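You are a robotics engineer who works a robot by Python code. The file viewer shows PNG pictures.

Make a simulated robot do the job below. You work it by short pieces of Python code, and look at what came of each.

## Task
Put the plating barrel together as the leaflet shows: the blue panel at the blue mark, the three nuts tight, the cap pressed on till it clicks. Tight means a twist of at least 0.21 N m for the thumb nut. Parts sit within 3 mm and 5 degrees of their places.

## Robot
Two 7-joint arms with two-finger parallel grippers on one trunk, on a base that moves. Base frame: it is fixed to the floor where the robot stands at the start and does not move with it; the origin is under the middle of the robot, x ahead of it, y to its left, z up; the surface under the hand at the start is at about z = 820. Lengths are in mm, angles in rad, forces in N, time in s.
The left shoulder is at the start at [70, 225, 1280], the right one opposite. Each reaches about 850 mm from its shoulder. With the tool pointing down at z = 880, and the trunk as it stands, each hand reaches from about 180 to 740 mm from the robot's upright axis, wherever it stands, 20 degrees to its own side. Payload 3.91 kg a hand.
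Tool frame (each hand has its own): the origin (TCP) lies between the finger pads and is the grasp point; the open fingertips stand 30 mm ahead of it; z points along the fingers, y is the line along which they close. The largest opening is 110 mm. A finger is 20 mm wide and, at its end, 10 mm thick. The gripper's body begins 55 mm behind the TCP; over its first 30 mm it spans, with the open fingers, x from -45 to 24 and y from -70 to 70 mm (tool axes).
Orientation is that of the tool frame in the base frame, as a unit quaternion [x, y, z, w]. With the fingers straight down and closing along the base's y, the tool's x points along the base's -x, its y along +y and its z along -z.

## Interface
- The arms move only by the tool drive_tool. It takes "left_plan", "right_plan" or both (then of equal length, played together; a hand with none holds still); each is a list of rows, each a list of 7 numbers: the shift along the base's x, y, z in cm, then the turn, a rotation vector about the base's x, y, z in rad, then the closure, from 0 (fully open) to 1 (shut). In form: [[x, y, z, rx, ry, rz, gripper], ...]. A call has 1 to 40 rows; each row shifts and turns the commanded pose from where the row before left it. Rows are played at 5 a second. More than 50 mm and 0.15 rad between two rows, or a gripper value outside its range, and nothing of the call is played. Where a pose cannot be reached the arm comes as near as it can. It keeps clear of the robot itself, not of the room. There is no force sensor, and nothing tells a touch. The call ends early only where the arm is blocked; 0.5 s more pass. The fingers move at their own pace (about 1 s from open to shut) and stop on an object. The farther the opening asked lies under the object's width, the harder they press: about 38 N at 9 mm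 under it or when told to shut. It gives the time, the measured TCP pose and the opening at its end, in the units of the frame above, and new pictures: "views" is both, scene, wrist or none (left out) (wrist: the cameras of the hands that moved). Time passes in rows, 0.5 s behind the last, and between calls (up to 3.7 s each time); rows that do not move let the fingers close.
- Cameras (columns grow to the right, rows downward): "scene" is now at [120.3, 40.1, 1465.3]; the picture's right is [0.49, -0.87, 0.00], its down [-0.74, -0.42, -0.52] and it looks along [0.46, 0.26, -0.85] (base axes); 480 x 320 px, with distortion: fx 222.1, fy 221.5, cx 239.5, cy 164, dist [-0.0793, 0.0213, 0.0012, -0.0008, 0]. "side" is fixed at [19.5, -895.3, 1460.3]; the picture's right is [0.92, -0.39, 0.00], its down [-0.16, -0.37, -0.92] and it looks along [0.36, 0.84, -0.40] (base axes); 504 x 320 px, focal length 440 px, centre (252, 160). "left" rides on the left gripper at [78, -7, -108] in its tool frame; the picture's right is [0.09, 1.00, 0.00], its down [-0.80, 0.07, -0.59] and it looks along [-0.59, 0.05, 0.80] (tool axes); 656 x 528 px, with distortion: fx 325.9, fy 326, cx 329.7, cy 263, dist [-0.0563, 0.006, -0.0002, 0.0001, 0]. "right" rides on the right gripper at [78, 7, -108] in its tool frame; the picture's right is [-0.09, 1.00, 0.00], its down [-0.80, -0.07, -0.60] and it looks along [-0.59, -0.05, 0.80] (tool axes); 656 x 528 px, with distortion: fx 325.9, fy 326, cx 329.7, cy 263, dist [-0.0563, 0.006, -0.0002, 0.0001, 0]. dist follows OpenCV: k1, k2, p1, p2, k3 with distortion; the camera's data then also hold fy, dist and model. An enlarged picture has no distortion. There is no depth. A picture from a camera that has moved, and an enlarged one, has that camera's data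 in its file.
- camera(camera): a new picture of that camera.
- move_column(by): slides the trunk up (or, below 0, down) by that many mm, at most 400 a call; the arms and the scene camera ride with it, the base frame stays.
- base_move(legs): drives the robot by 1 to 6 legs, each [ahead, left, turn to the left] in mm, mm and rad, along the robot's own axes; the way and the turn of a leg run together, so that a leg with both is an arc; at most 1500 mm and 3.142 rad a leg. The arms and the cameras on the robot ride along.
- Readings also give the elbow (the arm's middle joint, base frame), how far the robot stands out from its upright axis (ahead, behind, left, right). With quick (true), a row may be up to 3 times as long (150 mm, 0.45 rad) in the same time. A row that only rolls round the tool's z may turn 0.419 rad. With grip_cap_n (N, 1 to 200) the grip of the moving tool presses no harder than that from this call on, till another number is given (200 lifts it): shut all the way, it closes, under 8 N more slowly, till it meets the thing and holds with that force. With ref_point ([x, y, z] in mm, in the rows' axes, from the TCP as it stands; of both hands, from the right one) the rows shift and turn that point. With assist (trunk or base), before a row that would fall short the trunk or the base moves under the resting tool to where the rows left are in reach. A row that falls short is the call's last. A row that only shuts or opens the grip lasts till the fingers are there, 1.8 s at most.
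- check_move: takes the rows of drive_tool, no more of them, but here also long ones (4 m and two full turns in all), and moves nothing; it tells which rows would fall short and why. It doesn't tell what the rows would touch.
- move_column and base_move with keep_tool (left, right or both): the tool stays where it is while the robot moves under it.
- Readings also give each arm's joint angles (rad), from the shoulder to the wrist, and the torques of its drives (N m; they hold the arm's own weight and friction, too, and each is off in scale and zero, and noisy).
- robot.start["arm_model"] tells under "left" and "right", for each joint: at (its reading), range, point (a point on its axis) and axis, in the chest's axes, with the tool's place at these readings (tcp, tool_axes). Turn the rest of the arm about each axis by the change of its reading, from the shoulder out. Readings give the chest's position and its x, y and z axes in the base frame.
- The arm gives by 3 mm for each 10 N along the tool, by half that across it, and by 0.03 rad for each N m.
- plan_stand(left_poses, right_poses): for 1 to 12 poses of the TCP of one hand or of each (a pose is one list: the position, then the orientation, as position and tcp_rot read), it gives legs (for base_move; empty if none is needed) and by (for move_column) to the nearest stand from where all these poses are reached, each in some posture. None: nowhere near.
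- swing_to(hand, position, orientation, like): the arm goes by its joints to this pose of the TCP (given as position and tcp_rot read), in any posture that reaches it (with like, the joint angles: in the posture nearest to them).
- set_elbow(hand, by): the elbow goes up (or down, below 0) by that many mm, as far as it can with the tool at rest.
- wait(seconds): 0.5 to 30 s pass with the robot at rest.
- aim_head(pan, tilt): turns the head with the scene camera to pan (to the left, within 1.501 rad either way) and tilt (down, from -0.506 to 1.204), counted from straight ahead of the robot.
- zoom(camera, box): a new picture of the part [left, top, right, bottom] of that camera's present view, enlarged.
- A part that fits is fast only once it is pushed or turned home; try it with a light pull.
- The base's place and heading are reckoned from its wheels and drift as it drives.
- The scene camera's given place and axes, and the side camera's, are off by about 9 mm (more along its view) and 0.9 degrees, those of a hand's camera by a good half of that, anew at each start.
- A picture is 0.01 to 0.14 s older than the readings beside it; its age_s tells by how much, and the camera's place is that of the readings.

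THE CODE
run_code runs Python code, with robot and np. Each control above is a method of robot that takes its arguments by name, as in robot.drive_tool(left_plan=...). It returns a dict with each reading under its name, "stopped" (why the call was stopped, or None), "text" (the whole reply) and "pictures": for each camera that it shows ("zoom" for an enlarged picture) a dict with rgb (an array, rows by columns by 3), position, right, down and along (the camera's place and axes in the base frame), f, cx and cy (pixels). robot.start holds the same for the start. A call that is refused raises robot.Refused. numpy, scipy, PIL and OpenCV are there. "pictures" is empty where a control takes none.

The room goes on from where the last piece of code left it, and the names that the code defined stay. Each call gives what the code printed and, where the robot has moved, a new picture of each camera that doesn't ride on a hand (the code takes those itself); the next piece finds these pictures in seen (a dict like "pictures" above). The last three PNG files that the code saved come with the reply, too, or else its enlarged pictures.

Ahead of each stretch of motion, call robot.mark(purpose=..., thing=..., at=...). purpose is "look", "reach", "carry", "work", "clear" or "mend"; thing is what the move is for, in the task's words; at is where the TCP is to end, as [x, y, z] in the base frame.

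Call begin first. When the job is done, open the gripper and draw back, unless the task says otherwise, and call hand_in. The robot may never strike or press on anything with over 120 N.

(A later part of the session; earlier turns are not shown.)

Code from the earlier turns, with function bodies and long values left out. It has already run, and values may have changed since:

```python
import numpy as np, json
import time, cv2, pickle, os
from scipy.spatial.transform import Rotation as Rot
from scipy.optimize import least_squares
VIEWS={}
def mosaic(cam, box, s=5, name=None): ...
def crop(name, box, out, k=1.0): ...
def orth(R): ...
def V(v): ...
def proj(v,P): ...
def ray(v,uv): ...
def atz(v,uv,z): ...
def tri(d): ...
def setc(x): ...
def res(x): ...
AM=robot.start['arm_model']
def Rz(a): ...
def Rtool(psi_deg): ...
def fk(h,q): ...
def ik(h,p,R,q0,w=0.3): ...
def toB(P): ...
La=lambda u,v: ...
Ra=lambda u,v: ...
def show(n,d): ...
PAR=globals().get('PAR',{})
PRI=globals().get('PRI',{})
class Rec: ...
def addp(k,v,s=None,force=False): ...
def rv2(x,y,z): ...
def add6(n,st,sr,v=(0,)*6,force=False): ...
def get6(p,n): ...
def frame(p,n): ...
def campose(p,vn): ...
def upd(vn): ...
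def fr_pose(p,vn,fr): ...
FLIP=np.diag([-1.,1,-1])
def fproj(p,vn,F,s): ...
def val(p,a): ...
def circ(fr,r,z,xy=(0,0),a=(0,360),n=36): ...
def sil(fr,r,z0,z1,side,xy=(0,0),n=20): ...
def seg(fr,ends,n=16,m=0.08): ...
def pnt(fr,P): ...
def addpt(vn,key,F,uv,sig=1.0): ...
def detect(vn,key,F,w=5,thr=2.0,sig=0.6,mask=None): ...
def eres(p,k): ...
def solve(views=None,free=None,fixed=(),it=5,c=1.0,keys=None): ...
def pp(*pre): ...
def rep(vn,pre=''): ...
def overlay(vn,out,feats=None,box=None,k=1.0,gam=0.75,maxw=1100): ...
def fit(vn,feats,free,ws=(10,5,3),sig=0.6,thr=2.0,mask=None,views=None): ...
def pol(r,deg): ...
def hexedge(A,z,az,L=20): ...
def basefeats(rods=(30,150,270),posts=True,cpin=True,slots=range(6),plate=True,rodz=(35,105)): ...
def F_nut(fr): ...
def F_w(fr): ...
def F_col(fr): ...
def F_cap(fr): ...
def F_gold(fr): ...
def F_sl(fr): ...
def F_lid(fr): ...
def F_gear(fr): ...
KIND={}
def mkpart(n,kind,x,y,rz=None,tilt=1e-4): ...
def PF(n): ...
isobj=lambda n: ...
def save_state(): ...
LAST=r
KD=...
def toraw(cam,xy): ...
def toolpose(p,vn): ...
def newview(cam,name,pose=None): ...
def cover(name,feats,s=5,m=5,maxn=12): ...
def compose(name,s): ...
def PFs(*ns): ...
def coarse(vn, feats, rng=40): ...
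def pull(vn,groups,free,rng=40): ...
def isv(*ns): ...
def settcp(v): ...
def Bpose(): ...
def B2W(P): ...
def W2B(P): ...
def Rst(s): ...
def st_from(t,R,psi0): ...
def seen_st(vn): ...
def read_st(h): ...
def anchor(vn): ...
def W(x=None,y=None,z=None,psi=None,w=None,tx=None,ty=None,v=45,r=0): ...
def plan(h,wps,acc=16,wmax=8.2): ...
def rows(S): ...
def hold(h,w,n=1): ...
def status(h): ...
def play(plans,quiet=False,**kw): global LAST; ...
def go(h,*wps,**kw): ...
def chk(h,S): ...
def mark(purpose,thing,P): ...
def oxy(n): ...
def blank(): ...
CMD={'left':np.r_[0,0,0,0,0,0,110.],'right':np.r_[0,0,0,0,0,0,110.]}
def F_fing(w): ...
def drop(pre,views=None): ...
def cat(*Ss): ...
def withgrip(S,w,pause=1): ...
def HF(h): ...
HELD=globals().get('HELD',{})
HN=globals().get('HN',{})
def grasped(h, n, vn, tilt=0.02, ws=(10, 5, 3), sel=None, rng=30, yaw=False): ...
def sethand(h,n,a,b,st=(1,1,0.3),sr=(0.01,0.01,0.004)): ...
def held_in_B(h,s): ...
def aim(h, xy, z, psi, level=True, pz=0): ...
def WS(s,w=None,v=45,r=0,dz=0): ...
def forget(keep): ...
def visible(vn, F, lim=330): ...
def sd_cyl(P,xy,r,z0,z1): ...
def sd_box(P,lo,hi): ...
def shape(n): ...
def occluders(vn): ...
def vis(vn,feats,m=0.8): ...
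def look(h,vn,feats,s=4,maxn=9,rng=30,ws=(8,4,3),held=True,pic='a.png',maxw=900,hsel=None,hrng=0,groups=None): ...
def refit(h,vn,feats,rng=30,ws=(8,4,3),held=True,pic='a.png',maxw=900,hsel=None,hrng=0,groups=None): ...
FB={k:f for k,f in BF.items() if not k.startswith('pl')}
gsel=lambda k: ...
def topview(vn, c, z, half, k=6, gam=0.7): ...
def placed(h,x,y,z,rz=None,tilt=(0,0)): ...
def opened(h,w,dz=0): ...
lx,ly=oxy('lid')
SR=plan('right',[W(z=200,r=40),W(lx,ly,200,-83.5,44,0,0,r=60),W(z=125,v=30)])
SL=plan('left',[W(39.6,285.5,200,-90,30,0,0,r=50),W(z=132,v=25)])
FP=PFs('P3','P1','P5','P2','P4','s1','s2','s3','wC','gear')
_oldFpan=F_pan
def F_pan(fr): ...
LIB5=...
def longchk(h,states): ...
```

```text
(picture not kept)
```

```python
def chestT():
    return np.array(LAST['chest position']),orth(np.array(LAST['chest axes']).T)
def st2chest(s):
    c,Rc=chestT(); return Rc.T@(B2W(s[:3])-c),Rc.T@Bpose()[1]@Rst(s)
def q2B(h,q):
    t,R,_,el=fk(h,q); c,Rc=chestT(); return W2B(c+Rc@t),Bpose()[1].T@Rc@R,W2B(c+Rc@el)
qn=np.array(LAST['left_joint angles']); print(q2B('left',qn)[0])
def ikB(h,s,q0,w=0.3): p,R=st2chest(np.r_[s,0,0][:6]); return ik(h,p,R,q0,w)
qa,e,m=ikB('left',[40,285,280,-90],qn,0.01); print(qa,e,m)
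qb,e,m=ikB('left',[-48,0,280,-90],np.array([1.9,0.2,-1.98,1.74,-1.17,0.3,1.54])); print(qb,e,m)
for u in np.linspace(0,1,13):
    t,R,el=q2B('left',qa+(qb-qa)*u); print(round(u,2),t.round(0),'tip',(t+R[:,2]*98).round(0),'tilt',round(np.degrees(np.arccos(-R[2,2]))),'elbow',el.round(0))
for uv in [(75,33),(186,30),(208,120),(97,121)]: pass
blank()
```

```text
[ 35.61 280.02 135.31]
[-0.63  2.39  0.59  1.87 -1.15  0.54  0.9 ] 4.642578580883655e-05 0.17309591902350618
[ 2.22  0.24 -1.91  1.96 -1.16  0.52  1.72] 0.0069817657066529515 0.3027939114172211
code36:13: RuntimeWarning: invalid value encountered in arccos
  t,R,el=q2B('left',qa+(qb-qa)*u); print(round(u,2),t.round(0),'tip',(t+R[:,2]*98).round(0),'tilt',round(np.degrees(np.arccos(-R[2,2]))),'elbow',el.round(0))
Traceback (most recent call last):
  File "code36", line 13, in <module>
    t,R,el=q2B('left',qa+(qb-qa)*u); print(round(u,2),t.round(0),'tip',(t+R[:,2]*98).round(0),'tilt',round(np.degrees(np.arccos(-R[2,2]))),'elbow',el.round(0))
                                                                                                     ~~~~~^^^^^^^^^^^^^^^^^^^^^^^^^^^^^^^^
ValueError: cannot convert float NaN to integer
at 23 s; pictures: none, as the robot has not moved
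```

```python
def simswing(h,qa,qb):
    for u in np.linspace(0,1,11):
        t,R,el=q2B(h,qa+(qb-qa)*u); print(round(u,2),t.round(0),'tip',(t+R[:,2]*98).round(0),'tilt',round(np.degrees(np.arccos(np.clip(-R[2,2],-1,1)))),'elbow',el.round(0))
simswing('left',qa,qb)
# leaflet: top right corner in the side picture and in the first scene picture
def rawray(vn,uv):
    v=VIEWS[vn]; fx,fy,cx,cy,d=KD[v['cam']]; xy=cv2.undistortPoints(np.array([[uv]],float),np.array([[fx,0,cx],[0,fy,cy],[0,0,1.]]),np.array(d,float))[0,0]
    return np.array([v['cx']+v['f']*xy[0],v['cy']+v['f']*xy[1]])
print(W2B(tri({'S0':rawray('S0',(229.5,26)),'D0':rawray('D0',(305,81))})),W2B(tri({'S0':rawray('S0',(135,7)),'D0':rawray('D0',(250,63))})),W2B(tri({'S0':(808,155),'D0':(770,276)})))
```

```text
0.0 [ 40. 285. 280.] tip [ 40. 285. 182.] tilt 0 elbow [-212.  417.  624.]
0.1 [ 27. 363. 304.] tip [ 37. 353. 207.] tilt 8 elbow [-282.  464.  610.]
0.2 [  9. 394. 298.] tip [ 28. 369. 205.] tilt 18 elbow [-333.  498.  565.]
0.3 [  6. 375. 278.] tip [ 30. 332. 193.] tilt 30 elbow [-352.  517.  503.]
0.4 [ 18. 312. 265.] tip [ 41. 252. 191.] tilt 41 elbow [-334.  521.  442.]
0.5 [ 30. 222. 272.] tip [ 44. 148. 209.] tilt 50 elbow [-286.  509.  401.]
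0.6 [ 25. 124. 293.] tip [ 24.  45. 235.] tilt 53 elbow [-222.  482.  391.]
0.7 [ -2.  38. 312.] tip [-18. -35. 248.] tilt 49 elbow [-158.  443.  416.]
0.8 [-38. -16. 313.] tip [-61. -73. 236.] tilt 38 elbow [-113.  393.  473.]
0.9 [-60. -29. 295.] tip [-77. -60. 204.] tilt 21 elbow [-99. 336. 548.]
1.0 [-48.   0. 280.] tip [-48.   0. 182.] tilt 0 elbow [-119.  275.  624.]
[415.18 152.78 248.92] [434.44 592.15 238.02] [255.05 139.89  -6.45]
at 23 s; pictures: none, as the robot has not moved
```

```python
mark('reach','blue panel',[39.8,285.4,98])
S=withgrip(plan('left',[W(39.8,285.4,98,-90,None,0,0,v=20)]),0)
play({'left':S},grip_cap_n=35)
look('left','L3',PFs('P1','P5','P2','P4','s1','s3'),groups=[PFs('P1'),PFs('P5')],maxn=10,pic=None)
PAR['oP3.ry']=0; PAR['oP3.x']=39.8
v=VIEWS['L3']; F=vis('L3',PF('P3')); v0=(v['f'],); 
overlay('L3','a.png',F,maxw=1100);
```

```text
left t 24.3 read [ 39.39 285.62  96.   -90.04  -0.5    0.07] read-cmd [-0.41  0.22 -2.   -0.04 -0.5   0.07] w 2.7 
   q [-1.054, 2.44, 0.508, 1.803, -0.796, 0.232, 0.979] tq [16.52, 3.02, 5.16, -0.79, 0.02, 0.01, 0.0] stopped None
n 204 med 0.14 inl 0.98 sig [0.01 0.01 0.02]
seen [ 39.87 285.55  97.82 -90.08  -0.46   0.06] seen-cmd [ 0.07  0.15 -0.18 -0.08 -0.46  0.06]
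at 24 s; pictures: scene, side, z.png, a.png
```

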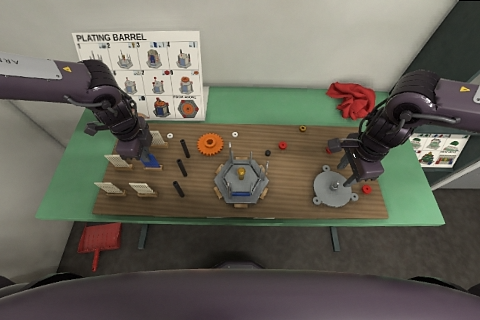

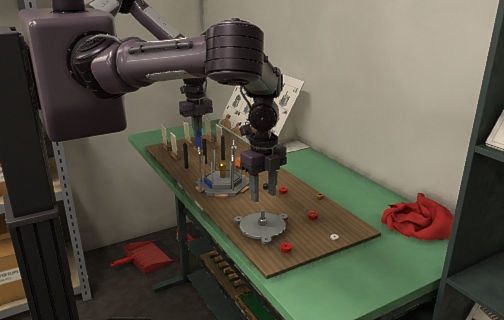

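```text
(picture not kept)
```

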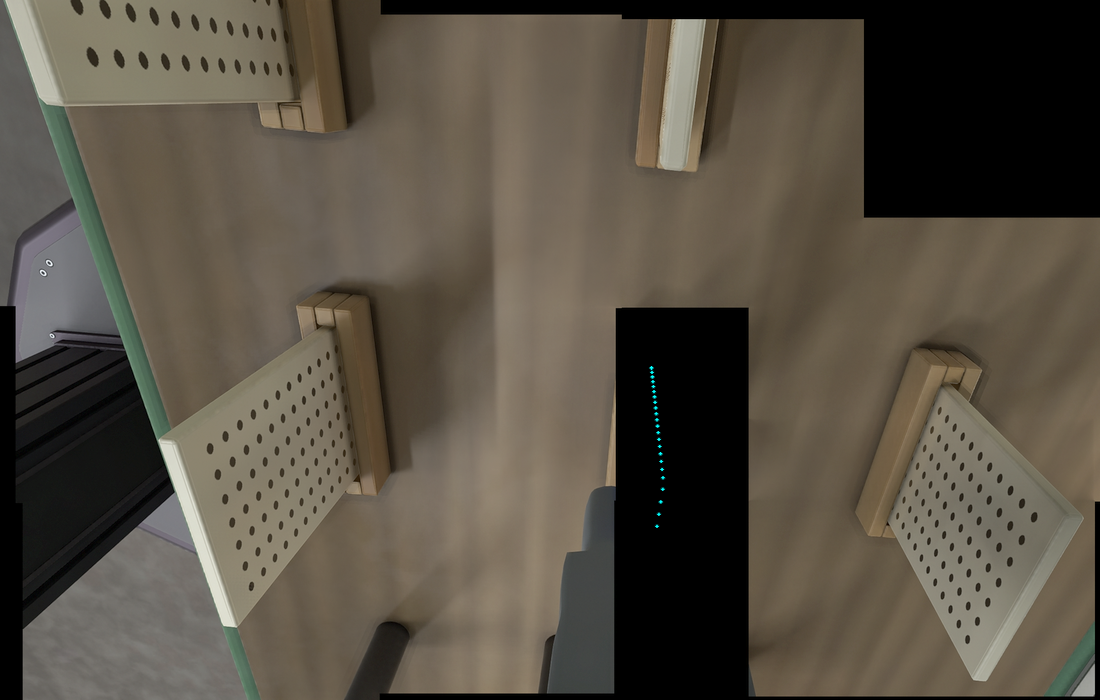

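```python
def take(h,n,s,xy,rz=0,st=(0.7,0.5,0.25),sr=(0.008,0.008,0.006)):
    R=Rst(s)@FLIP; sethand(h,n,R.T@(np.r_[xy,0]-s[:3]),R.T@Rz(rz),st,sr)
anchor('L3'); take('left','P3',CMD['left'],(39.8,285.4))
SLOT=47.8
mark('carry','blue panel to the blue mark',[-SLOT,0,109])
go('left',W(z=120,v=15),W(z=275))
s=aim('left',(-SLOT,0),178,-90); print(s)
qb,e,m=ikB('left',s[:4],np.array([1.9,0.2,-1.98,1.74,-1.17,0.3,1.54])); print(qb)
LAST=robot.swing_to(hand='left',position=[float(a) for a in B2W(s[:3])],orientation=[float(a) for a in Rot.from_matrix(Bpose()[1]@Rst(s)).as_quat()],like=[float(a) for a in qb])
CMD['left'][:6]=s; status('left'); print(LAST['chest position'],LAST['right_position'])
longchk('left',[(-48,0,109,-90),(-48,0,200,-90),(-50,285,200,-90),(-50,285,98,-90),(-50,285,240,-90),(24,-42,240,-150),(24,-42,109,-150),(24,-42,240,-150),(130,386,240,-90),(130,386,98,-90),(130,386,240,-90),(-24,-42,240,-30),(-24,-42,109,-30),(-24,-42,200,-30),(-50,386,200,-90),(-50,386,98,-90),(-50,386,240,-90)])
```

```text
seen [ 39.87 285.55  97.82 -90.08  -0.46   0.06] seen-cmd [ 0.07  0.15 -0.18 -0.08 -0.46  0.06] seen-read [ 0.48 -0.07  1.82 -0.05  0.04 -0.  ]
hP3 x=-0.64(0.00) y=0.04(0.00) z=-97.82(0.00) rx=0.06d(0.00) ry=0.46d(0.00) rz=90.08d(0.00)
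left t 26.3 read [ 40.78 285.33 275.4  -90.04  -0.5    0.07] read-cmd [ 0.91 -0.22  0.4   0.05 -0.04  0.  ] w 2.7 
   q [-0.646, 2.375, 0.616, 1.88, -1.161, 0.522, 0.909] tq [14.22, 5.93, 5.93, -2.94, 0.08, 0.05, -0.03] stopped None
[-47.73   0.15 275.82 -90.    -0.46   0.06]
[ 2.23  0.23 -1.93  1.97 -1.13  0.52  1.72]
Traceback (most recent call last):
  File "code39", line 10, in <module>
    LAST=robot.swing_to(hand='left',position=[float(a) for a in B2W(s[:3])],orientation=[float(a) for a in Rot.from_matrix(Bpose()[1]@Rst(s)).as_quat()],like=[float(a) for a in qb])
Refused: it found no way there; nothing moved
at 26 s; pictures: scene, side
```

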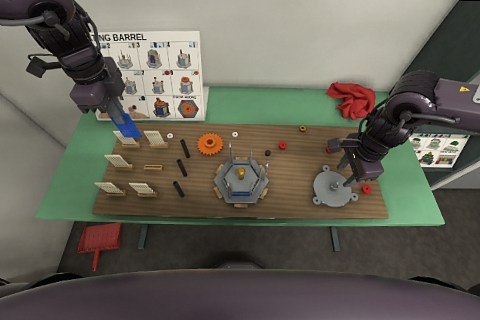

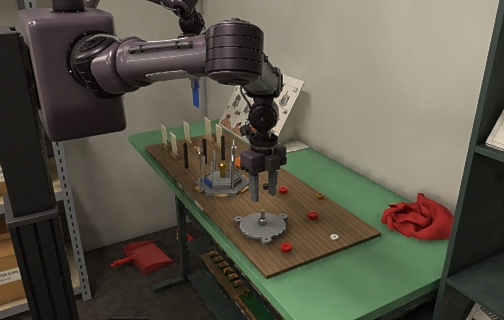

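```python
qa=np.array(LAST['left_joint angles']); pa=q2B('left',qa)[0]
def ik_j(h,s,q0,j,val):
    p,R=st2chest(np.r_[s,0,0][:6]); rg=np.array(AM[h]['range'])
    def f(q):
        t,Rt,_,_=fk(h,q); return np.r_[(t-p),300*Rot.from_matrix(Rt@R.T).as_rotvec(),5*(q[j]-val)]
    r=least_squares(f,np.clip(q0,rg[:,0]+1e-3,rg[:,1]-1e-3),bounds=(rg[:,0],rg[:,1]),max_nfev=80); return r.x,np.linalg.norm(r.fun[:6])
for tgt in [(-48,0,276,-90),(-20,100,276,-90),(0,170,276,-90),(40,285,276,-90)]:
    for j3 in(-1.6,-1.9,-2.3):
        q,e=ik_j('left',tgt,np.array([2.1,0.4,j3,1.9,-1.17,0.4,1.5]),2,j3)
        T=[q2B('left',qa+(q-qa)*u) for u in np.linspace(0,1,21)]; P=np.array([t[0] for t in T]); Ln=P[0]+(P[-1]-P[0])*np.linspace(0,1,21)[:,None]
        print(tgt,q,round(e,1),'dev',np.linalg.norm(P-Ln,axis=1).max().round(),'minz',P[:,2].min().round(),'x',P[:,0].min().round(),P[:,0].max().round(),'y',P[:,1].min().round(),P[:,1].max().round(),'tilt',max(round(np.degrees(np.arccos(np.clip(-t[1][2,2],-1,1)))) for t in T))
```

```text
(-48, 0, 276, -90) [ 1.95  0.28 -1.65  1.91 -1.47  0.35  1.63] 0.0 dev 193.0 minz 240.0 x -50.0 37.0 y -7.0 399.0 tilt 45
(-48, 0, 276, -90) [ 2.2   0.24 -1.9   1.96 -1.18  0.5   1.71] 0.0 dev 177.0 minz 261.0 x -60.0 37.0 y -29.0 390.0 tilt 52
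(-48, 0, 276, -90) [ 2.6   0.04 -2.3   2.03 -0.55  0.68  1.95] 0.0 dev 185.0 minz 276.0 x -104.0 53.0 y -96.0 371.0 tilt 68
(-20, 100, 276, -90) [ 2.01  0.58 -1.76  2.01 -1.47  0.35  1.4 ] 0.0 dev 180.0 minz 240.0 x -24.0 37.0 y 90.0 407.0 tilt 38
(-20, 100, 276, -90) [ 2.13  0.56 -1.9   2.03 -1.34  0.41  1.43] 0.0 dev 173.0 minz 246.0 x -27.0 37.0 y 78.0 403.0 tilt 41
(-20, 100, 276, -90) [ 2.48  0.4  -2.3   2.08 -0.91  0.58  1.56] 0.0 dev 151.0 minz 263.0 x -48.0 37.0 y 20.0 390.0 tilt 53
(0, 170, 276, -90) [ 2.08  0.76 -1.88  2.   -1.47  0.35  1.2 ] 0.0 dev 178.0 minz 236.0 x -25.0 37.0 y 156.0 419.0 tilt 33
(0, 170, 276, -90) [ 2.1   0.75 -1.9   2.   -1.45  0.36  1.2 ] 0.0 dev 177.0 minz 236.0 x -25.0 37.0 y 154.0 419.0 tilt 34
(0, 170, 276, -90) [ 2.42  0.62 -2.3   2.05 -1.12  0.51  1.29] 0.0 dev 159.0 minz 244.0 x -18.0 37.0 y 106.0 407.0 tilt 44
(40, 285, 276, -90) [ 2.2   0.92 -2.11  1.81 -1.47  0.35  0.8 ] 0.1 dev 184.0 minz 217.0 x -32.0 40.0 y 260.0 454.0 tilt 30
(40, 285, 276, -90) [ 2.2   0.92 -2.11  1.81 -1.47  0.35  0.8 ] 0.0 dev 184.0 minz 217.0 x -32.0 40.0 y 260.0 454.0 tilt 30
(40, 285, 276, -90) [ 2.34  0.87 -2.3   1.83 -1.35  0.42  0.83] 0.0 dev 177.0 minz 214.0 x -29.0 40.0 y 238.0 447.0 tilt 34
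at 26 s; pictures: none, as the robot has not moved
```

```python
done=False
for xy,j3 in [((-47.73,0.15),-2.1),((-35,50),-2.2),((-20,100),-2.3),((-20,100),-2.1),((0,170),-2.3)]:
    s=aim('left',(-SLOT,0),178,-90); s[:2]=xy
    q,e=ik_j('left',s[:4],np.array([2.1,0.4,j3,1.9,-1.17,0.4,1.5]),2,j3)
    try:
        LAST=robot.swing_to(hand='left',position=[float(a) for a in B2W(s[:3])],orientation=[float(a) for a in Rot.from_matrix(Bpose()[1]@Rst(s)).as_quat()],like=[float(a) for a in q])
        done=True; break
    except robot.Refused as e: print(xy,j3,e)
if done:
    print(xy,q); CMD['left'][:6]=s; status('left'); print(LAST['chest position'],LAST['right_position'])
    longchk('left',[(-48,0,276,-90),(-48,0,109,-90),(-48,0,200,-90),(-50,285,200,-90),(-50,285,98,-90),(-50,285,240,-90),(24,-42,240,-150),(24,-42,109,-150),(24,-42,240,-150),(130,386,240,-90),(130,386,98,-90),(130,386,240,-90),(-24,-42,240,-30),(-24,-42,109,-30),(-24,-42,200,-30),(-50,386,200,-90),(-50,386,98,-90),(-50,386,240,-90)])
```

```text
(-47.73, 0.15) -2.1 it found no way there; nothing moved
(-35, 50) -2.2 it found no way there; nothing moved
(-20, 100) -2.3 it found no way there; nothing moved
(-20, 100) -2.1 it found no way there; nothing moved
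(0, 170) -2.3 it found no way there; nothing moved
at 26 s; pictures: scene, side
```

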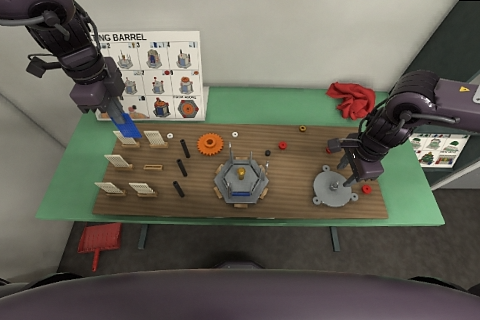

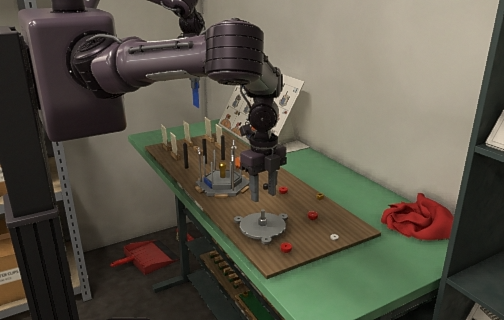

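```python
done=False
for xyz in [(-47.73,0.15,276),(-47.73,0.15,320)]:
    s=aim('left',(-SLOT,0),178,-90); s[:3]=xyz
    try:
        LAST=robot.swing_to(hand='left',position=[float(a) for a in B2W(s[:3])],orientation=[float(a) for a in Rot.from_matrix(Bpose()[1]@Rst(s)).as_quat()])
        done=True; break
    except robot.Refused as e: print(xyz,e)
if done:
    CMD['left'][:6]=s; status('left'); print(LAST['chest position'],LAST['right_position'])
else:
    for tg in [(-48,0,276,-90),(-20,100,276,-90),(0,170,276,-90),(0,170,240,-90),(-50,440,200,-90)]: longchk('left',[tg])
blank()
```

```text
(-47.73, 0.15, 276) it found no way there; nothing moved
(-47.73, 0.15, 320) it found no way there; nothing moved
left hand would fall short: row 1 (row 1: joint 1, 2, 5 at its end (1 is at the shoulder); short by 110.0 mm and 0.0 rad; another posture of the arm reaches the last pose; with assist the robot looks for a place from which the rows are in reach)
left hand would fall short: row 1 (row 1: joint 1, 2, 5 at its end (1 is at the shoulder); short by 5.0 mm and 0.0 rad; another posture of the arm reaches the last pose; with assist the robot looks for a place from which the rows are in reach)
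every row is in reach
every row is in reach
every row is in reach
at 26 s; pictures: scene, side, z.png
```

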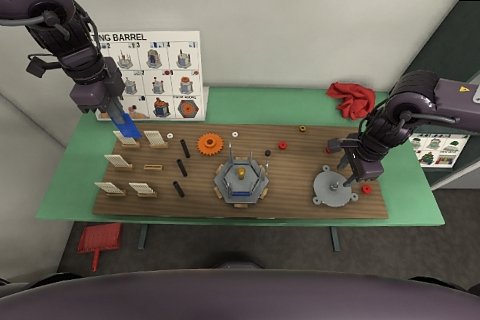

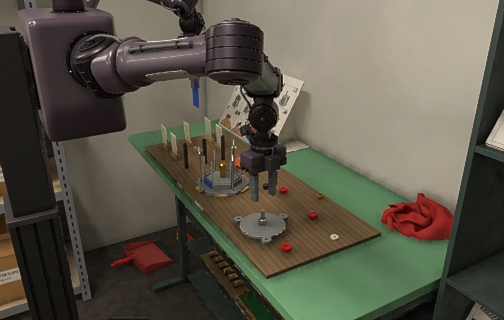

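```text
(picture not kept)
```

```python
rg=np.array(AM['left']['range'])
def sing(y,z,psi=-90):
    def f(u):
        q=np.r_[1.5,np.pi/2,u[:5]]; p,R=st2chest(np.r_[u[5],y,z,psi,0,0]); t,Rt,_,_=fk('left',q); return np.r_[t-p,300*Rot.from_matrix(Rt@R.T).as_rotvec()]
    r=least_squares(f,[-1.7,1.8,-1.3,0,0.5,-50]); return r.x,np.linalg.norm(r.fun)
for z in(200,130):
    for y in(250,300,350,400,450,550): print(y,z,*sing(y,z))
def ok(h,states):
    S=np.array([CMD[h]]+[np.r_[np.r_[s,0,0][:6],CMD[h][6]] for s in states]); t=robot.check_move(**{h+'_plan':rows(S)})['text']; return t[:130]
t0=time.time()
for x in(-80,-140,-200):
    for y in(300,400,500):
        print(x,y,ok('left',[(x,y,205,-90),(0,y,205,-90),(0,150,240,-90),(-48,0,240,-90)]))
print(time.time()-t0); blank()
```

```text
250 200 [  -1.36    2.92   -1.6     0.13    1.34 -247.68] 3.5557637186548536e-13
300 200 [  -1.42    2.54   -1.61    0.06    0.97 -158.98] 2.77989890402841e-13
350 200 [  -1.44    2.3    -1.61    0.04    0.72 -111.4 ] 3.014747340068813e-13
400 200 [ -1.45   2.09  -1.61   0.03   0.51 -81.56] 9.071916801681583e-14
450 200 [ -1.45   1.9   -1.62   0.02   0.33 -63.7 ] 4.521420235160966e-13
550 200 [ -1.45   1.54  -1.62   0.    -0.03 -56.32] 1.5635649978855105e-13
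250 130 [  -1.96    2.78   -1.39   -0.43    1.16 -262.04] 2.794572508583411e-13
300 130 [  -1.77    2.48   -1.4    -0.21    0.88 -167.62] 2.6862059204784093e-13
350 130 [  -1.72    2.25   -1.39   -0.14    0.66 -118.19] 1.65035387272512e-13
400 130 [ -1.7    2.06  -1.39  -0.09   0.48 -87.43] 1.1814897107584384e-12
450 130 [ -1.69   1.88  -1.39  -0.06   0.3  -69.04] 3.5861061600333257e-13
550 130 [ -1.68   1.55  -1.39   0.01  -0.03 -61.15] 4.2502430173203805e-12
-80 300 left hand would fall short: row 4 (row 4: joint 1, 2 at its end (1 is at the shoulder); short by 115.0 mm and 0.0 rad; another pos
-80 400 left hand would fall short: row 4 (row 4: joint 1, 2 at its end (1 is at the shoulder); short by 114.0 mm and 0.0 rad; another pos
-80 500 left hand would fall short: row 4 (row 4: joint 1, 2 at its end (1 is at the shoulder); short by 113.0 mm and 0.0 rad; another pos
-140 300 left hand would fall short: row 4 (row 4: joint 1, 2 at its end (1 is at the shoulder); short by 114.0 mm and 0.0 rad; another pos
-140 400 left hand would fall short: row 4 (row 4: joint 1, 2 at its end (1 is at the shoulder); short by 114.0 mm and 0.0 rad; another pos
-140 500 left hand would fall short: row 4 (row 4: joint 1, 2 at its end (1 is at the shoulder); short by 114.0 mm and 0.0 rad; another pos
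-200 300 left hand would fall short: row 1, 2, 4 (row 1: joint 4, 5 at its end (1 is at the shoulder); short by 64.0 mm and 0.0 rad; anothe
-200 400 left hand would fall short: row 4 (row 4: joint 1, 2 at its end (1 is at the shoulder); short by 113.0 mm and 0.0 rad; another pos
-200 500 left hand would fall short: row 4 (row 4: joint 1, 2 at its end (1 is at the shoulder); short by 114.0 mm and 0.0 rad; another pos
6.980820894241333
at 26 s; pictures: scene, side, z.png
```

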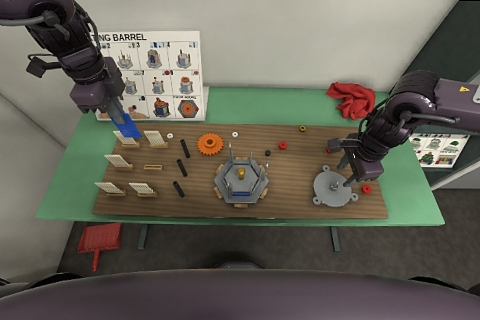

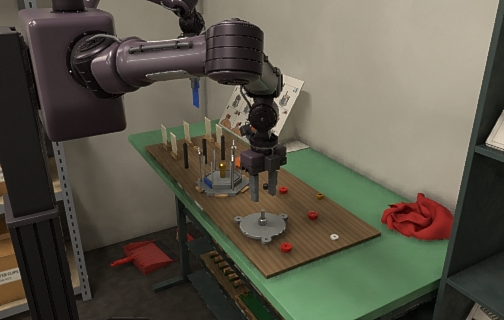

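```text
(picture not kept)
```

```python
qb,e=ik_j('left',(-47.7,0,276,-90),np.array([2.1,0.4,-2.0,1.9,-1.17,0.4,1.5]),2,-1.95)
off=CMD['left'][:3]-q2B('left',qa)[0]; done=False
for u in (0.65,0.55,0.45,0.35):
    q=qa+(qb-qa)*u; t,R,el=q2B('left',q); R=orth(R)
    try:
        LAST=robot.swing_to(hand='left',position=[float(a) for a in B2W(t+off)],orientation=[float(a) for a in Rot.from_matrix(Bpose()[1]@R).as_quat()],like=[float(a) for a in q])
        done=True; break
    except robot.Refused as e: print(u,t,e)
if done:
    CMD['left'][:6]=st_from(B2W(t+off),Bpose()[1]@R,-90); print(u,q,CMD['left']); status('left'); print(LAST['chest position'],LAST['right_position'])
blank()
```

```text
0.65 [ 11.25  66.79 307.63] it found no way there; nothing moved
0.55 [ 30.42 161.43 284.59] it found no way there; nothing moved
0.45 [ 26.92 259.85 266.9 ] it found no way there; nothing moved
0.35 [ 0.37  1.62 -0.28  1.91 -1.14  0.52  1.2 ] [ 15.16 344.82 266.01 -48.19 -33.45 -15.35   0.  ]
left t 29.1 read [ 17.76 345.53 265.6  -48.12 -33.39 -15.02] read-cmd [ 2.6   0.71 -0.41  0.08  0.06  0.33] w 2.7 
   q [0.255, 1.566, -0.122, 1.887, -1.223, 0.489, 1.171] tq [9.73, 13.1, 7.93, 1.1, 0.68, 0.4, -0.04] stopped None
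[2.8, 233.0, 1278.4] [434.4, -2.4, 957.0]
at 29 s; pictures: scene, side, z.png
```

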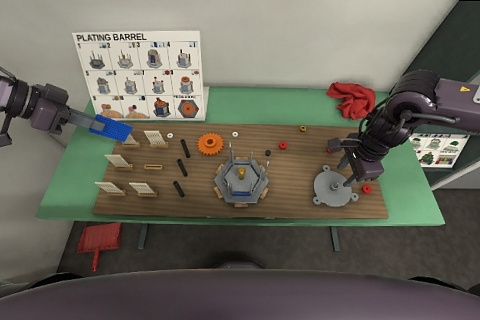

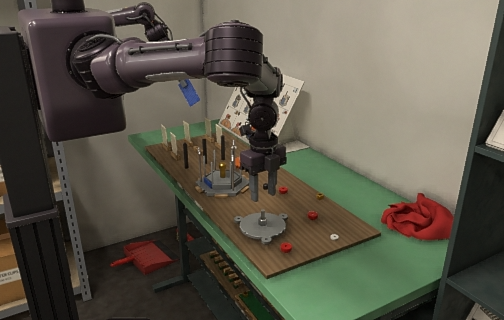

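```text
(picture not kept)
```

```python
qa=np.array(LAST['left_joint angles'])
CAND=[]
for tgt in [(-47.7,0,276,-90),(-47.7,0,250,-90),(-20,100,260,-90),(0,170,260,-90),(0,240,260,-90)]:
    for j3 in(-1.6,-1.8,-2.0,-2.2):
        q,e=ik_j('left',tgt,np.array([2.1,0.4,j3,1.9,-1.17,0.4,1.5]),2,j3)
        T=[q2B('left',qa+(q-qa)*u) for u in np.linspace(0,1,21)]; P=np.array([t[0] for t in T]); Ln=P[0]+(P[-1]-P[0])*np.linspace(0,1,21)[:,None]
        tip=np.array([t[0]+t[1][:,2]*98 for t in T])
        print(tgt,q,round(e,1),'dev',np.linalg.norm(P-Ln,axis=1).max().round(),'minz',P[:,2].min().round(),tip[:,2].min().round(),'y',P[:,1].min().round(),'tilt',max(round(np.degrees(np.arccos(np.clip(-t[1][2,2],-1,1)))) for t in T))
print(ok('left',[(-48,0,260,-90)])); blank()
```

```text
(-47.7, 0, 276, -90) [ 1.96  0.27 -1.66  1.9  -1.47  0.36  1.63] 0.0 dev 97.0 minz 256.0 178.0 y -11.0 tilt 49
(-47.7, 0, 276, -90) [ 2.1   0.26 -1.8   1.93 -1.3   0.45  1.67] 0.0 dev 120.0 minz 261.0 178.0 y -24.0 tilt 52
(-47.7, 0, 276, -90) [ 2.3   0.2  -2.    1.97 -1.04  0.56  1.75] 0.0 dev 160.0 minz 265.0 178.0 y -48.0 tilt 56
(-47.7, 0, 276, -90) [ 2.5   0.1  -2.2   2.   -0.73  0.65  1.88] 0.0 dev 209.0 minz 267.0 178.0 y -80.0 tilt 61
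(-47.7, 0, 250, -90) [ 1.88  0.27 -1.66  1.9  -1.47  0.28  1.63] 0.0 dev 94.0 minz 248.0 152.0 y -11.0 tilt 48
(-47.7, 0, 250, -90) [ 2.02  0.26 -1.8   1.93 -1.31  0.36  1.67] 0.0 dev 117.0 minz 250.0 152.0 y -23.0 tilt 51
(-47.7, 0, 250, -90) [ 2.22  0.2  -2.    1.97 -1.06  0.48  1.75] 0.0 dev 157.0 minz 250.0 152.0 y -48.0 tilt 55
(-47.7, 0, 250, -90) [ 2.42  0.1  -2.2   2.   -0.75  0.58  1.87] 0.0 dev 207.0 minz 250.0 152.0 y -81.0 tilt 60
(-20, 100, 260, -90) [ 1.96  0.58 -1.75  2.   -1.47  0.31  1.41] 0.0 dev 87.0 minz 250.0 160.0 y 79.0 tilt 44
(-20, 100, 260, -90) [ 2.    0.57 -1.8   2.01 -1.42  0.33  1.41] 0.0 dev 93.0 minz 251.0 161.0 y 74.0 tilt 44
(-20, 100, 260, -90) [ 2.18  0.53 -2.    2.03 -1.24  0.42  1.46] 0.0 dev 122.0 minz 256.0 160.0 y 53.0 tilt 47
(-20, 100, 260, -90) [ 2.35  0.44 -2.2   2.06 -1.03  0.5   1.52] 0.0 dev 159.0 minz 257.0 159.0 y 24.0 tilt 51
(0, 170, 260, -90) [ 2.02  0.76 -1.86  1.99 -1.47  0.31  1.2 ] 0.0 dev 84.0 minz 246.0 156.0 y 139.0 tilt 41
(0, 170, 260, -90) [ 2.02  0.76 -1.86  1.99 -1.47  0.31  1.2 ] 0.0 dev 84.0 minz 246.0 156.0 y 139.0 tilt 41
(0, 170, 260, -90) [ 2.14  0.73 -2.    2.01 -1.36  0.36  1.22] 0.0 dev 100.0 minz 249.0 156.0 y 124.0 tilt 43
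(0, 170, 260, -90) [ 2.3   0.66 -2.2   2.03 -1.2   0.44  1.27] 0.0 dev 130.0 minz 250.0 155.0 y 99.0 tilt 46
(0, 240, 260, -90) [ 2.13  0.93 -2.    2.   -1.47  0.31  1.01] 0.1 dev 82.0 minz 241.0 150.0 y 195.0 tilt 39
(0, 240, 260, -90) [ 2.13  0.93 -2.    2.   -1.47  0.31  1.01] 0.0 dev 82.0 minz 241.0 150.0 y 195.0 tilt 39
(0, 240, 260, -90) [ 2.13  0.93 -2.    2.   -1.46  0.31  1.01] 0.0 dev 83.0 minz 241.0 150.0 y 194.0 tilt 39
(0, 240, 260, -90) [ 2.29  0.88 -2.2   2.02 -1.34  0.37  1.04] 0.0 dev 106.0 minz 243.0 150.0 y 173.0 tilt 41
every row is in reach
at 29 s; pictures: scene, side, z.png
```

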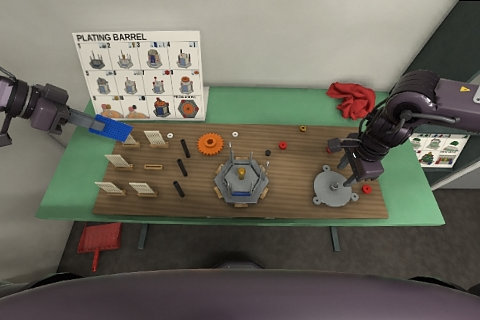

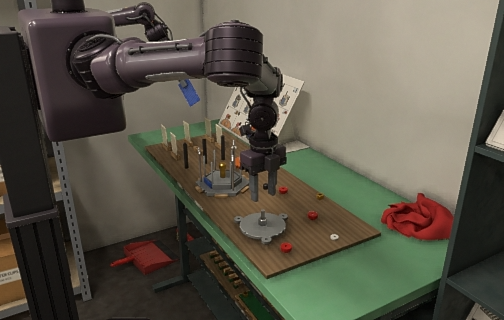

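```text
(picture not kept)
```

```python
s=aim('left',(-SLOT,0),108,-90)
S=plan('left',[WS(s,dz=54,v=35,r=30),WS(s,v=22)]); chk('left',S)
t=robot.check_move(left_plan=rows(S))['text']
if t.startswith('every'):
    play({'left':S})
    look('left','L4',FB,maxn=9,maxw=1200)
```

```text
15 rows; every row is in reach
left t 33.1 read [-46.37  -0.25 205.44 -90.04  -0.65   0.24] read-cmd [ 1.36 -0.4  -0.38 -0.04 -0.19  0.18] w 2.7 
   q [1.967, 0.237, -1.895, 1.948, -1.208, 0.274, 1.693] tq [15.95, 2.35, 6.48, -0.73, -0.01, -0.01, -0.08] stopped None
hP3 x=-0.58(0.08) y=-0.01(0.04) z=-97.80(0.25) rx=-0.07d(0.03) ry=1.05d(0.18) rz=90.27d(0.11)
L4 held_e0+-:5/0.1/0.1 held_e1--:16/-0.1/0.1 held_e1++:4/-0.1/0.1 held_e2++:24/-0.2/0.4
part foot [-48.09  -0.43 107.43] tilt [0.42 0.35] yaw 0.13
n 411 med 0.34 inl 0.88 sig [0.09 0.09 0.12]
seen [-47.6    0.07 205.22 -90.14  -0.63   0.28] seen-cmd [ 0.14 -0.08 -0.6  -0.14 -0.17  0.22]
at 33 s; pictures: scene, side, a.png
```

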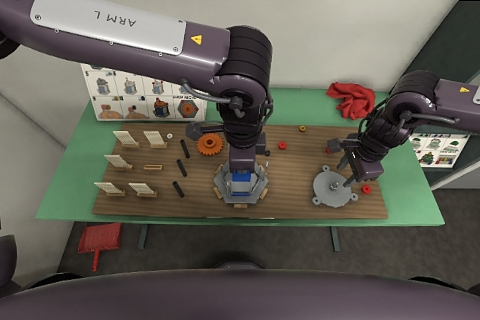

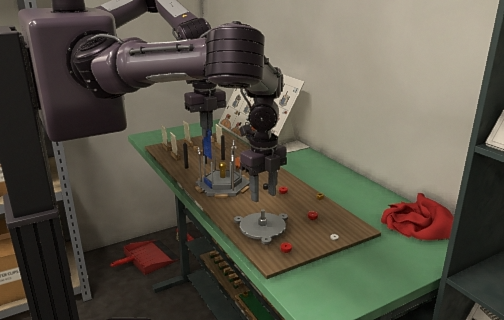

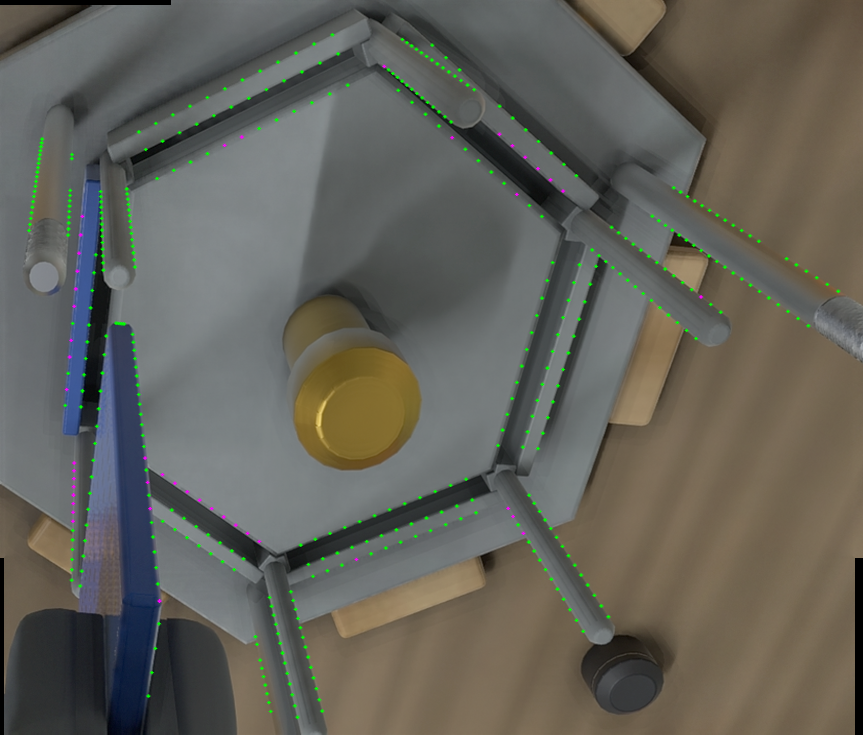

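```python
anchor('L4')
PAR['hP3.ry']=np.radians(0.7); PAR['hP3.x']=-0.58+0.25  # the in-plane lean is only weakly seen
s=aim('left',(-SLOT,0),33,-90.27); print(s)
go('left',WS(s,dz=60,v=14),WS(s,v=18))
look('left','L5',FB,maxn=9,maxw=1000)
def crosscheck(h,vh,cam,vn,out,s=6,k=2,feats=None):
    a,b=held_in_B(h,seen_st(vh)); z=b[:,2]; ax=np.cross([0,0,1],z); Y=rv2(*ax).T@b
    add6('x',(2,2,0.3),(0.02,0.02,0.002),[*a,ax[0],ax[1],np.arctan2(Y[1,0],Y[0,0])],force=True)
    v=newview(cam,vn,'D0' if cam=='side' else None)
    Fs=vis(vn,feats or FB); Fh=vis(vn,{'x_'+k:f for k,f in KIND[HELD[h]]('B:x').items()}); cover(vn,{**Fs,**Fh},s,m=8)
    return Fs,Fh
Fs,Fh=crosscheck('left','L5','scene','S1','b.png')
print(coarse('S1',Fs,60)); overlay('S1','b.png',{**Fs,**Fh},k=2);
```

```text
seen [-47.6    0.07 205.22 -90.14  -0.63   0.28] seen-cmd [ 0.14 -0.08 -0.6  -0.14 -0.17  0.22] seen-read [-1.23  0.31 -0.22 -0.1   0.03  0.05]
[-47.9    0.87 130.8  -90.27  -0.7   -0.06]
left t 34.6 read [-47.85   1.3  131.54 -90.04  -0.51  -0.1 ] read-cmd [ 0.05  0.44  0.75  0.23  0.19 -0.03] w 2.7 
   q [1.838, 0.19, -2.012, 1.901, -1.112, 0.117, 1.677] tq [15.61, 0.96, 6.35, 0.08, 0.02, 0.0, -0.11] stopped None
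hP3 x=-0.73(0.48) y=0.05(0.04) z=-97.81(0.25) rx=0.01d(0.05) ry=0.64d(0.34) rz=90.03d(0.15)
L5 held_e1--:14/0.0/0.0 held_e1++:4/-0.0/0.1 held_e2++:7/0.2/0.3
part foot [-48.37   1.19  33.79] tilt [ 0.06 -0.14] yaw -0.08
n 306 med 0.33 inl 0.87 sig [0.05 0.05 0.11]
seen [-48.65   1.45 131.61 -90.12  -0.58  -0.13] seen-cmd [-0.75  0.59  0.81  0.15  0.12 -0.07]
[3. 1.]
at 35 s; pictures: scene, side, a.png, b.png
```

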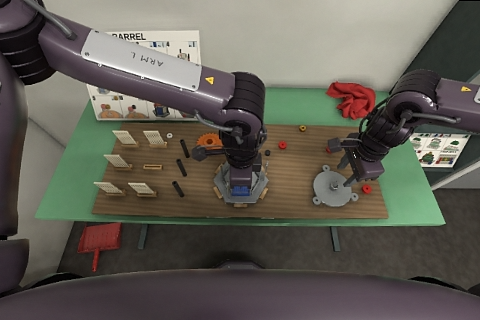

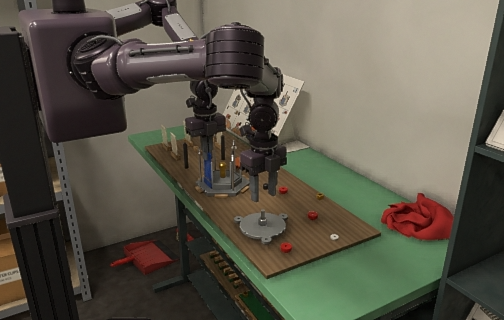

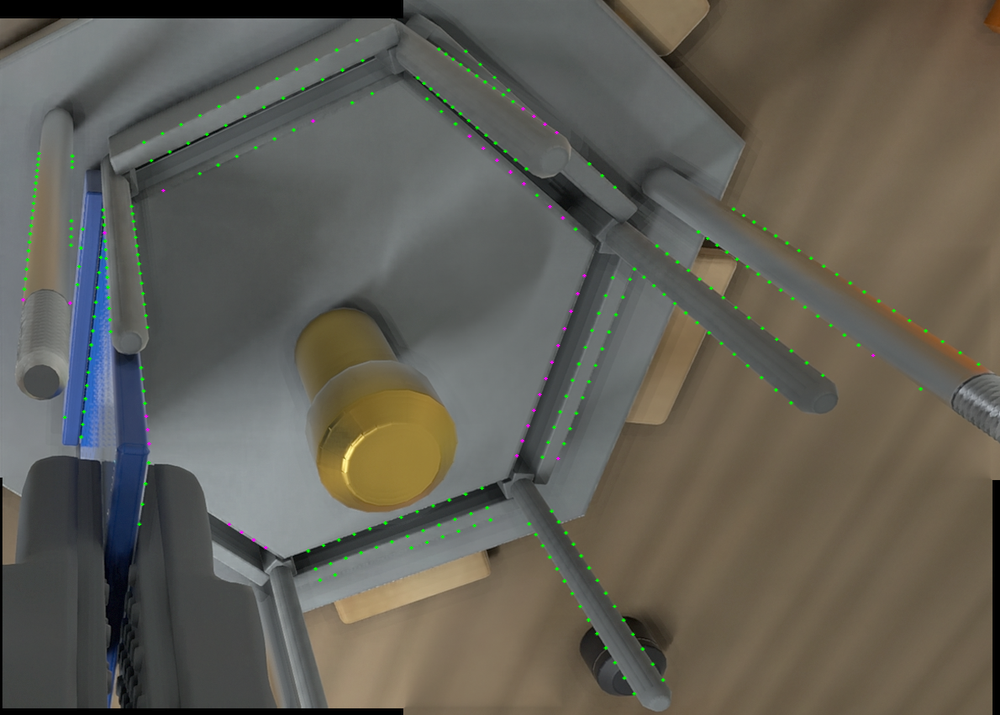

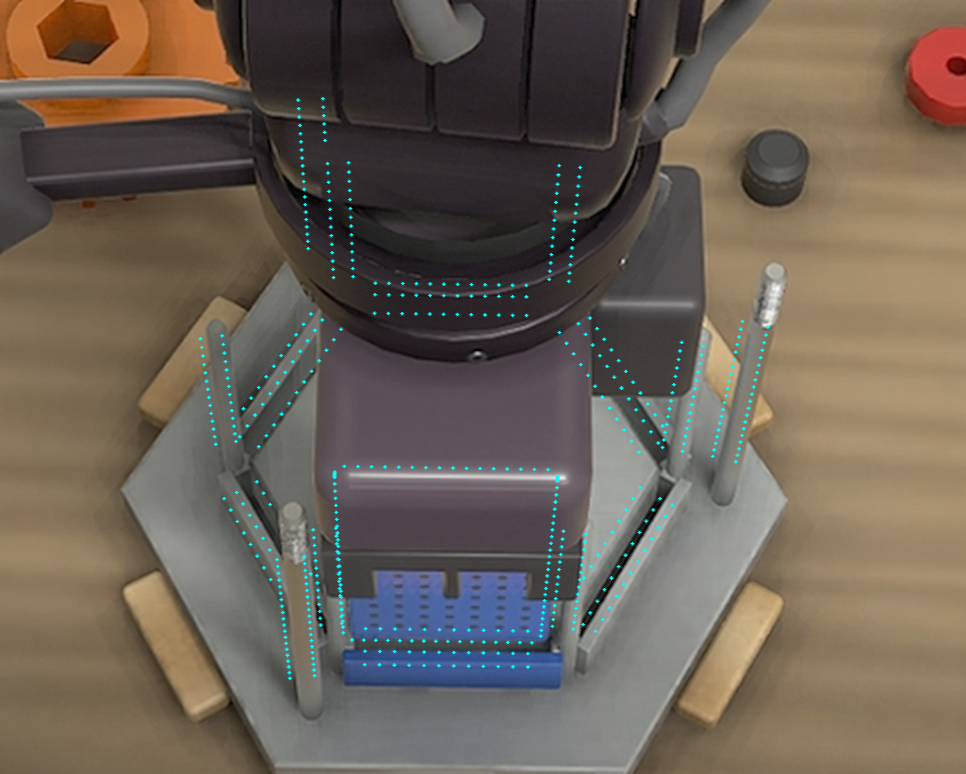

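```python
def setheld(h,**kw):
    for k,v_ in kw.items(): PAR[HN[h]+'.'+k]=v_
def freeze(h,st=(0.15,0.15,0.2),sr=0.003):
    n=HN[h]; add6(n,st,sr,[PAR[n+'.'+a] for a in['x','y','z','rx','ry','rz']],force=True)
def nudge(h,vn,xy,z,pz=0,gain=1.0,psi=None):
    # keep the hand's attitude, shift so that the held part's foot comes to xy, z
    CMD[h][:6]=seen_st(vn); s=CMD[h][:6].copy()
    if psi is not None: s[3]+=psi
    a,b=held_in_B(h,s); d=np.r_[gain*(np.array(xy)-(a+b[:,2]*pz)[:2]),z-a[2]]; s[:3]+=d; print('nudge',d); return s
setheld('left',x=-0.55); freeze('left')
s=nudge('left','L5',(-SLOT,0),29.6)
go('left',WS(s,v=4))
look('left','L6',FB,maxn=6,pic=None)
```

```text
nudge [ 0.57 -1.01 -4.2 ]
left t 35.2 read [-48.97   0.32 127.04 -90.04  -0.51  -0.1 ] read-cmd [-0.9  -0.12 -0.37  0.08  0.07  0.04] w 2.7 
   q [1.829, 0.187, -2.019, 1.895, -1.107, 0.11, 1.674] tq [15.99, 1.04, 6.56, 0.07, 0.09, -0.09, -0.06] stopped None
hP3 x=-0.60(0.14) y=0.02(0.04) z=-97.86(0.19) rx=-0.01d(0.04) ry=0.56d(0.13) rz=90.00d(0.12)
L6 held_e1--:12/0.1/0.1 held_e1++:4/0.1/0.1 held_e2++:6/0.2/0.3
part foot [-47.81   0.92  30.06] tilt [ 0.05 -0.06] yaw -0.12
n 312 med 0.35 inl 0.87 sig [0.04 0.04 0.1 ]
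seen [-47.95   1.19 127.92 -90.12  -0.51  -0.07] seen-cmd [ 0.12  0.75  0.51 -0.    0.07  0.06]
at 35 s; pictures: scene, side, z.png
```

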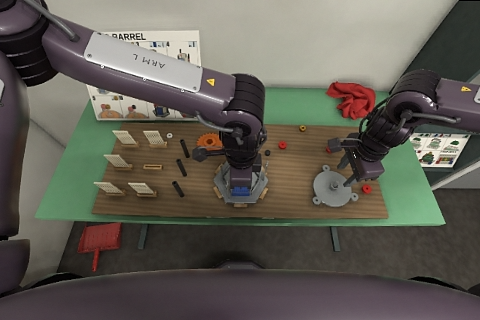

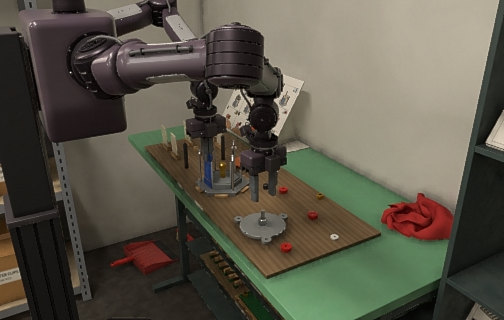

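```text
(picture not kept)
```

```python
s=nudge('left','L6',(-SLOT,0),28.8,gain=0.9)
mark('work','blue panel into the slot at the blue mark',[-SLOT,0,109])
go('left',WS(s,v=3),WS(s,dz=-6,v=4))
look('left','L7',FB,maxn=6,pic=None)
```

```text
nudge [ 0.01 -0.83 -1.26]
left t 36.1 read [-47.61  -0.94 120.44 -90.04  -0.51  -0.1 ] read-cmd [ 0.33 -1.3  -0.21  0.08 -0.   -0.02] w 2.7 
   q [1.827, 0.171, -2.042, 1.885, -1.084, 0.106, 1.677] tq [16.23, 0.92, 6.55, 0.08, 0.21, -0.13, -0.07] stopped None
hP3 x=-0.60(0.14) y=0.07(0.13) z=-97.85(0.19) rx=0.02d(0.09) ry=0.55d(0.13) rz=90.00d(0.16)
L7 held_e1++:4/0.1/0.1 held_e2++:5/0.1/0.1
part foot [-47.77  -0.38  23.01] tilt [ 0.07 -0.11] yaw -0.13
n 304 med 0.32 inl 0.83 sig [0.04 0.04 0.11]
seen [-48.01  -0.16 120.86 -90.14  -0.48  -0.09] seen-cmd [-0.07 -0.52  0.21 -0.02  0.03 -0.02]
at 36 s; pictures: scene, side, z.png
```

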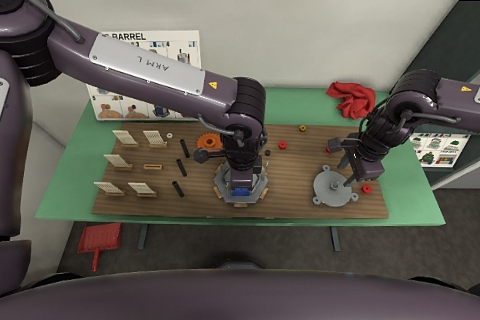

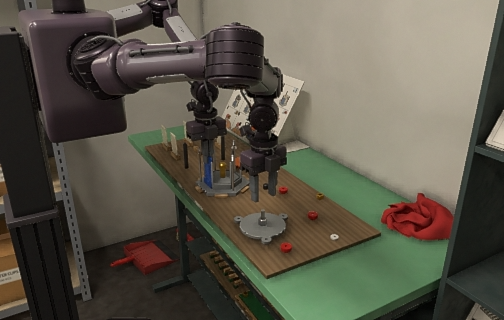

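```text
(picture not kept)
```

```python
s=nudge('left','L7',(-SLOT,0),9.5,gain=0.5)
go('left',WS(s,v=6))
look('left','L8',FB,maxn=6,pic='a.png')
```

```text
nudge [ -0.01   0.19 -13.51]
left t 37.0 read [-48.3   -0.77 108.74 -90.04  -0.51  -0.1 ] read-cmd [-0.28 -0.79  1.39  0.1  -0.03 -0.  ] w 2.7 
   q [1.803, 0.164, -2.056, 1.866, -1.073, 0.087, 1.667] tq [14.6, 1.25, 4.79, 0.4, 0.31, -0.27, -0.09] stopped None
hP3 x=-0.55(0.15) y=0.05(0.13) z=-97.81(0.20) rx=0.00d(0.09) ry=0.64d(0.17) rz=90.04d(0.16)
L8 held_e1++:4/-0.0/0.0
part foot [-47.59  -0.41  11.53] tilt [0.19 0.  ] yaw -0.06
n 295 med 0.31 inl 0.87 sig [0.03 0.03 0.09]
seen [-47.63  -0.19 109.34 -90.1   -0.45   0.01] seen-cmd [ 0.39 -0.22  1.99  0.04  0.03  0.1 ]
at 37 s; pictures: scene, side, a.png
```

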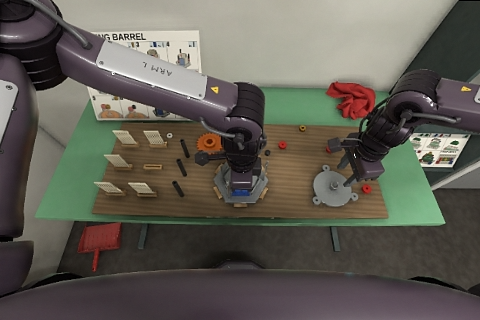

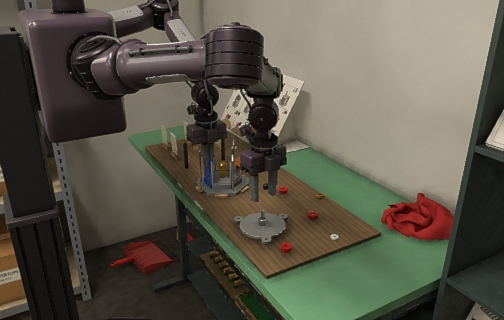

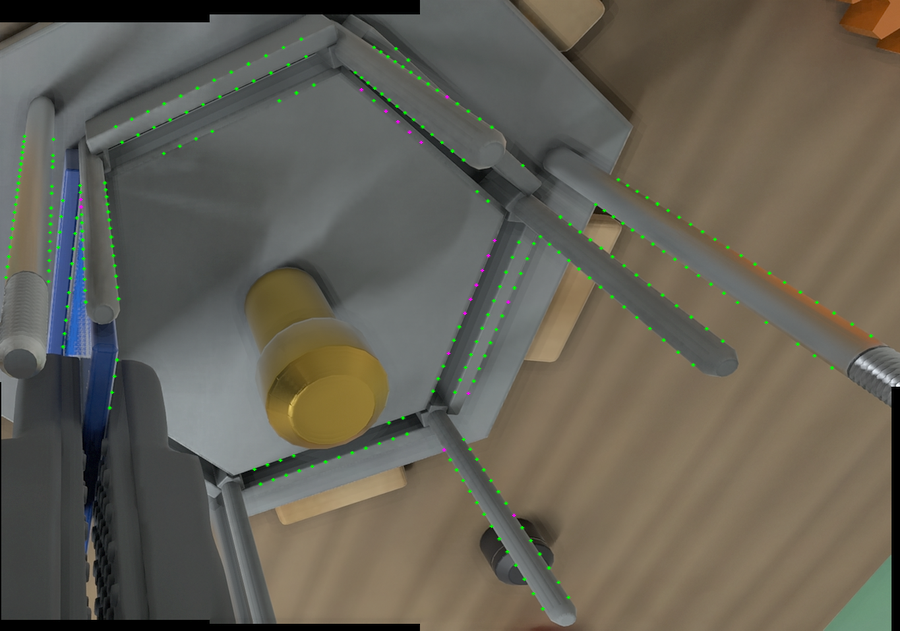

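```python
RACK={'P1':(-50.4,285.4),'P2':(-50.4,385.5),'P4':(39.8,385.5),'P5':(130.1,285.4),'P6':(130.1,385.5)}
INSTALLED={}
def release_panel(az):
    n=HELD['left']; mark('clear','panel',[*pol(SLOT,az),175])
    play({'left':opened('left',18,dz=1.5)},quiet=True); placed('left',*pol(SLOT,az),11.4,rz=np.radians(az)); INSTALLED[n]=az
def to_panel(n,vn):
    x,y=RACK[n]; mark('reach','white panel',[x,y,98])
    S=plan('left',[W(z=125,v=20),W(z=185,r=25),W(x,y,185,-90,30,0,0,r=45),W(z=98,v=25)]); t=robot.check_move(left_plan=rows(S))['text']; assert t.startswith('every'),t
    play({'left':S}); forget(['L0','R0','S0','D0'])
    near=[k for k in ['P1','P2','P4','P5','P6','s1','s2','s3','wC'] if k not in INSTALLED]
    F=PFs(*near); look('left',vn,F,s=3,maxn=6,groups=[PFs(k) for k in near if k[0]!='w'],rng=20,maxw=800)
release_panel(180); to_panel('P1','L9')
```

```text
left t 41.7 read [-50.19 284.79  98.36 -90.04  -0.03  -0.12] read-cmd [ 0.21 -0.61  0.36 -0.04 -0.03 -0.12] w 29.7 
   q [1.855, 1.122, -2.22, 2.089, -1.164, -0.087, 0.902] tq [12.0, -2.43, 6.23, 1.62, -0.01, 0.06, 0.03] stopped None
n 192 med 0.25 inl 0.94 sig [0.02 0.02 0.04]
seen [-49.74 286.06  97.91 -90.22  -0.08  -0.08] seen-cmd [ 0.66  0.66 -0.09 -0.22 -0.08 -0.08]
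at 42 s; pictures: scene, side, a.png
```

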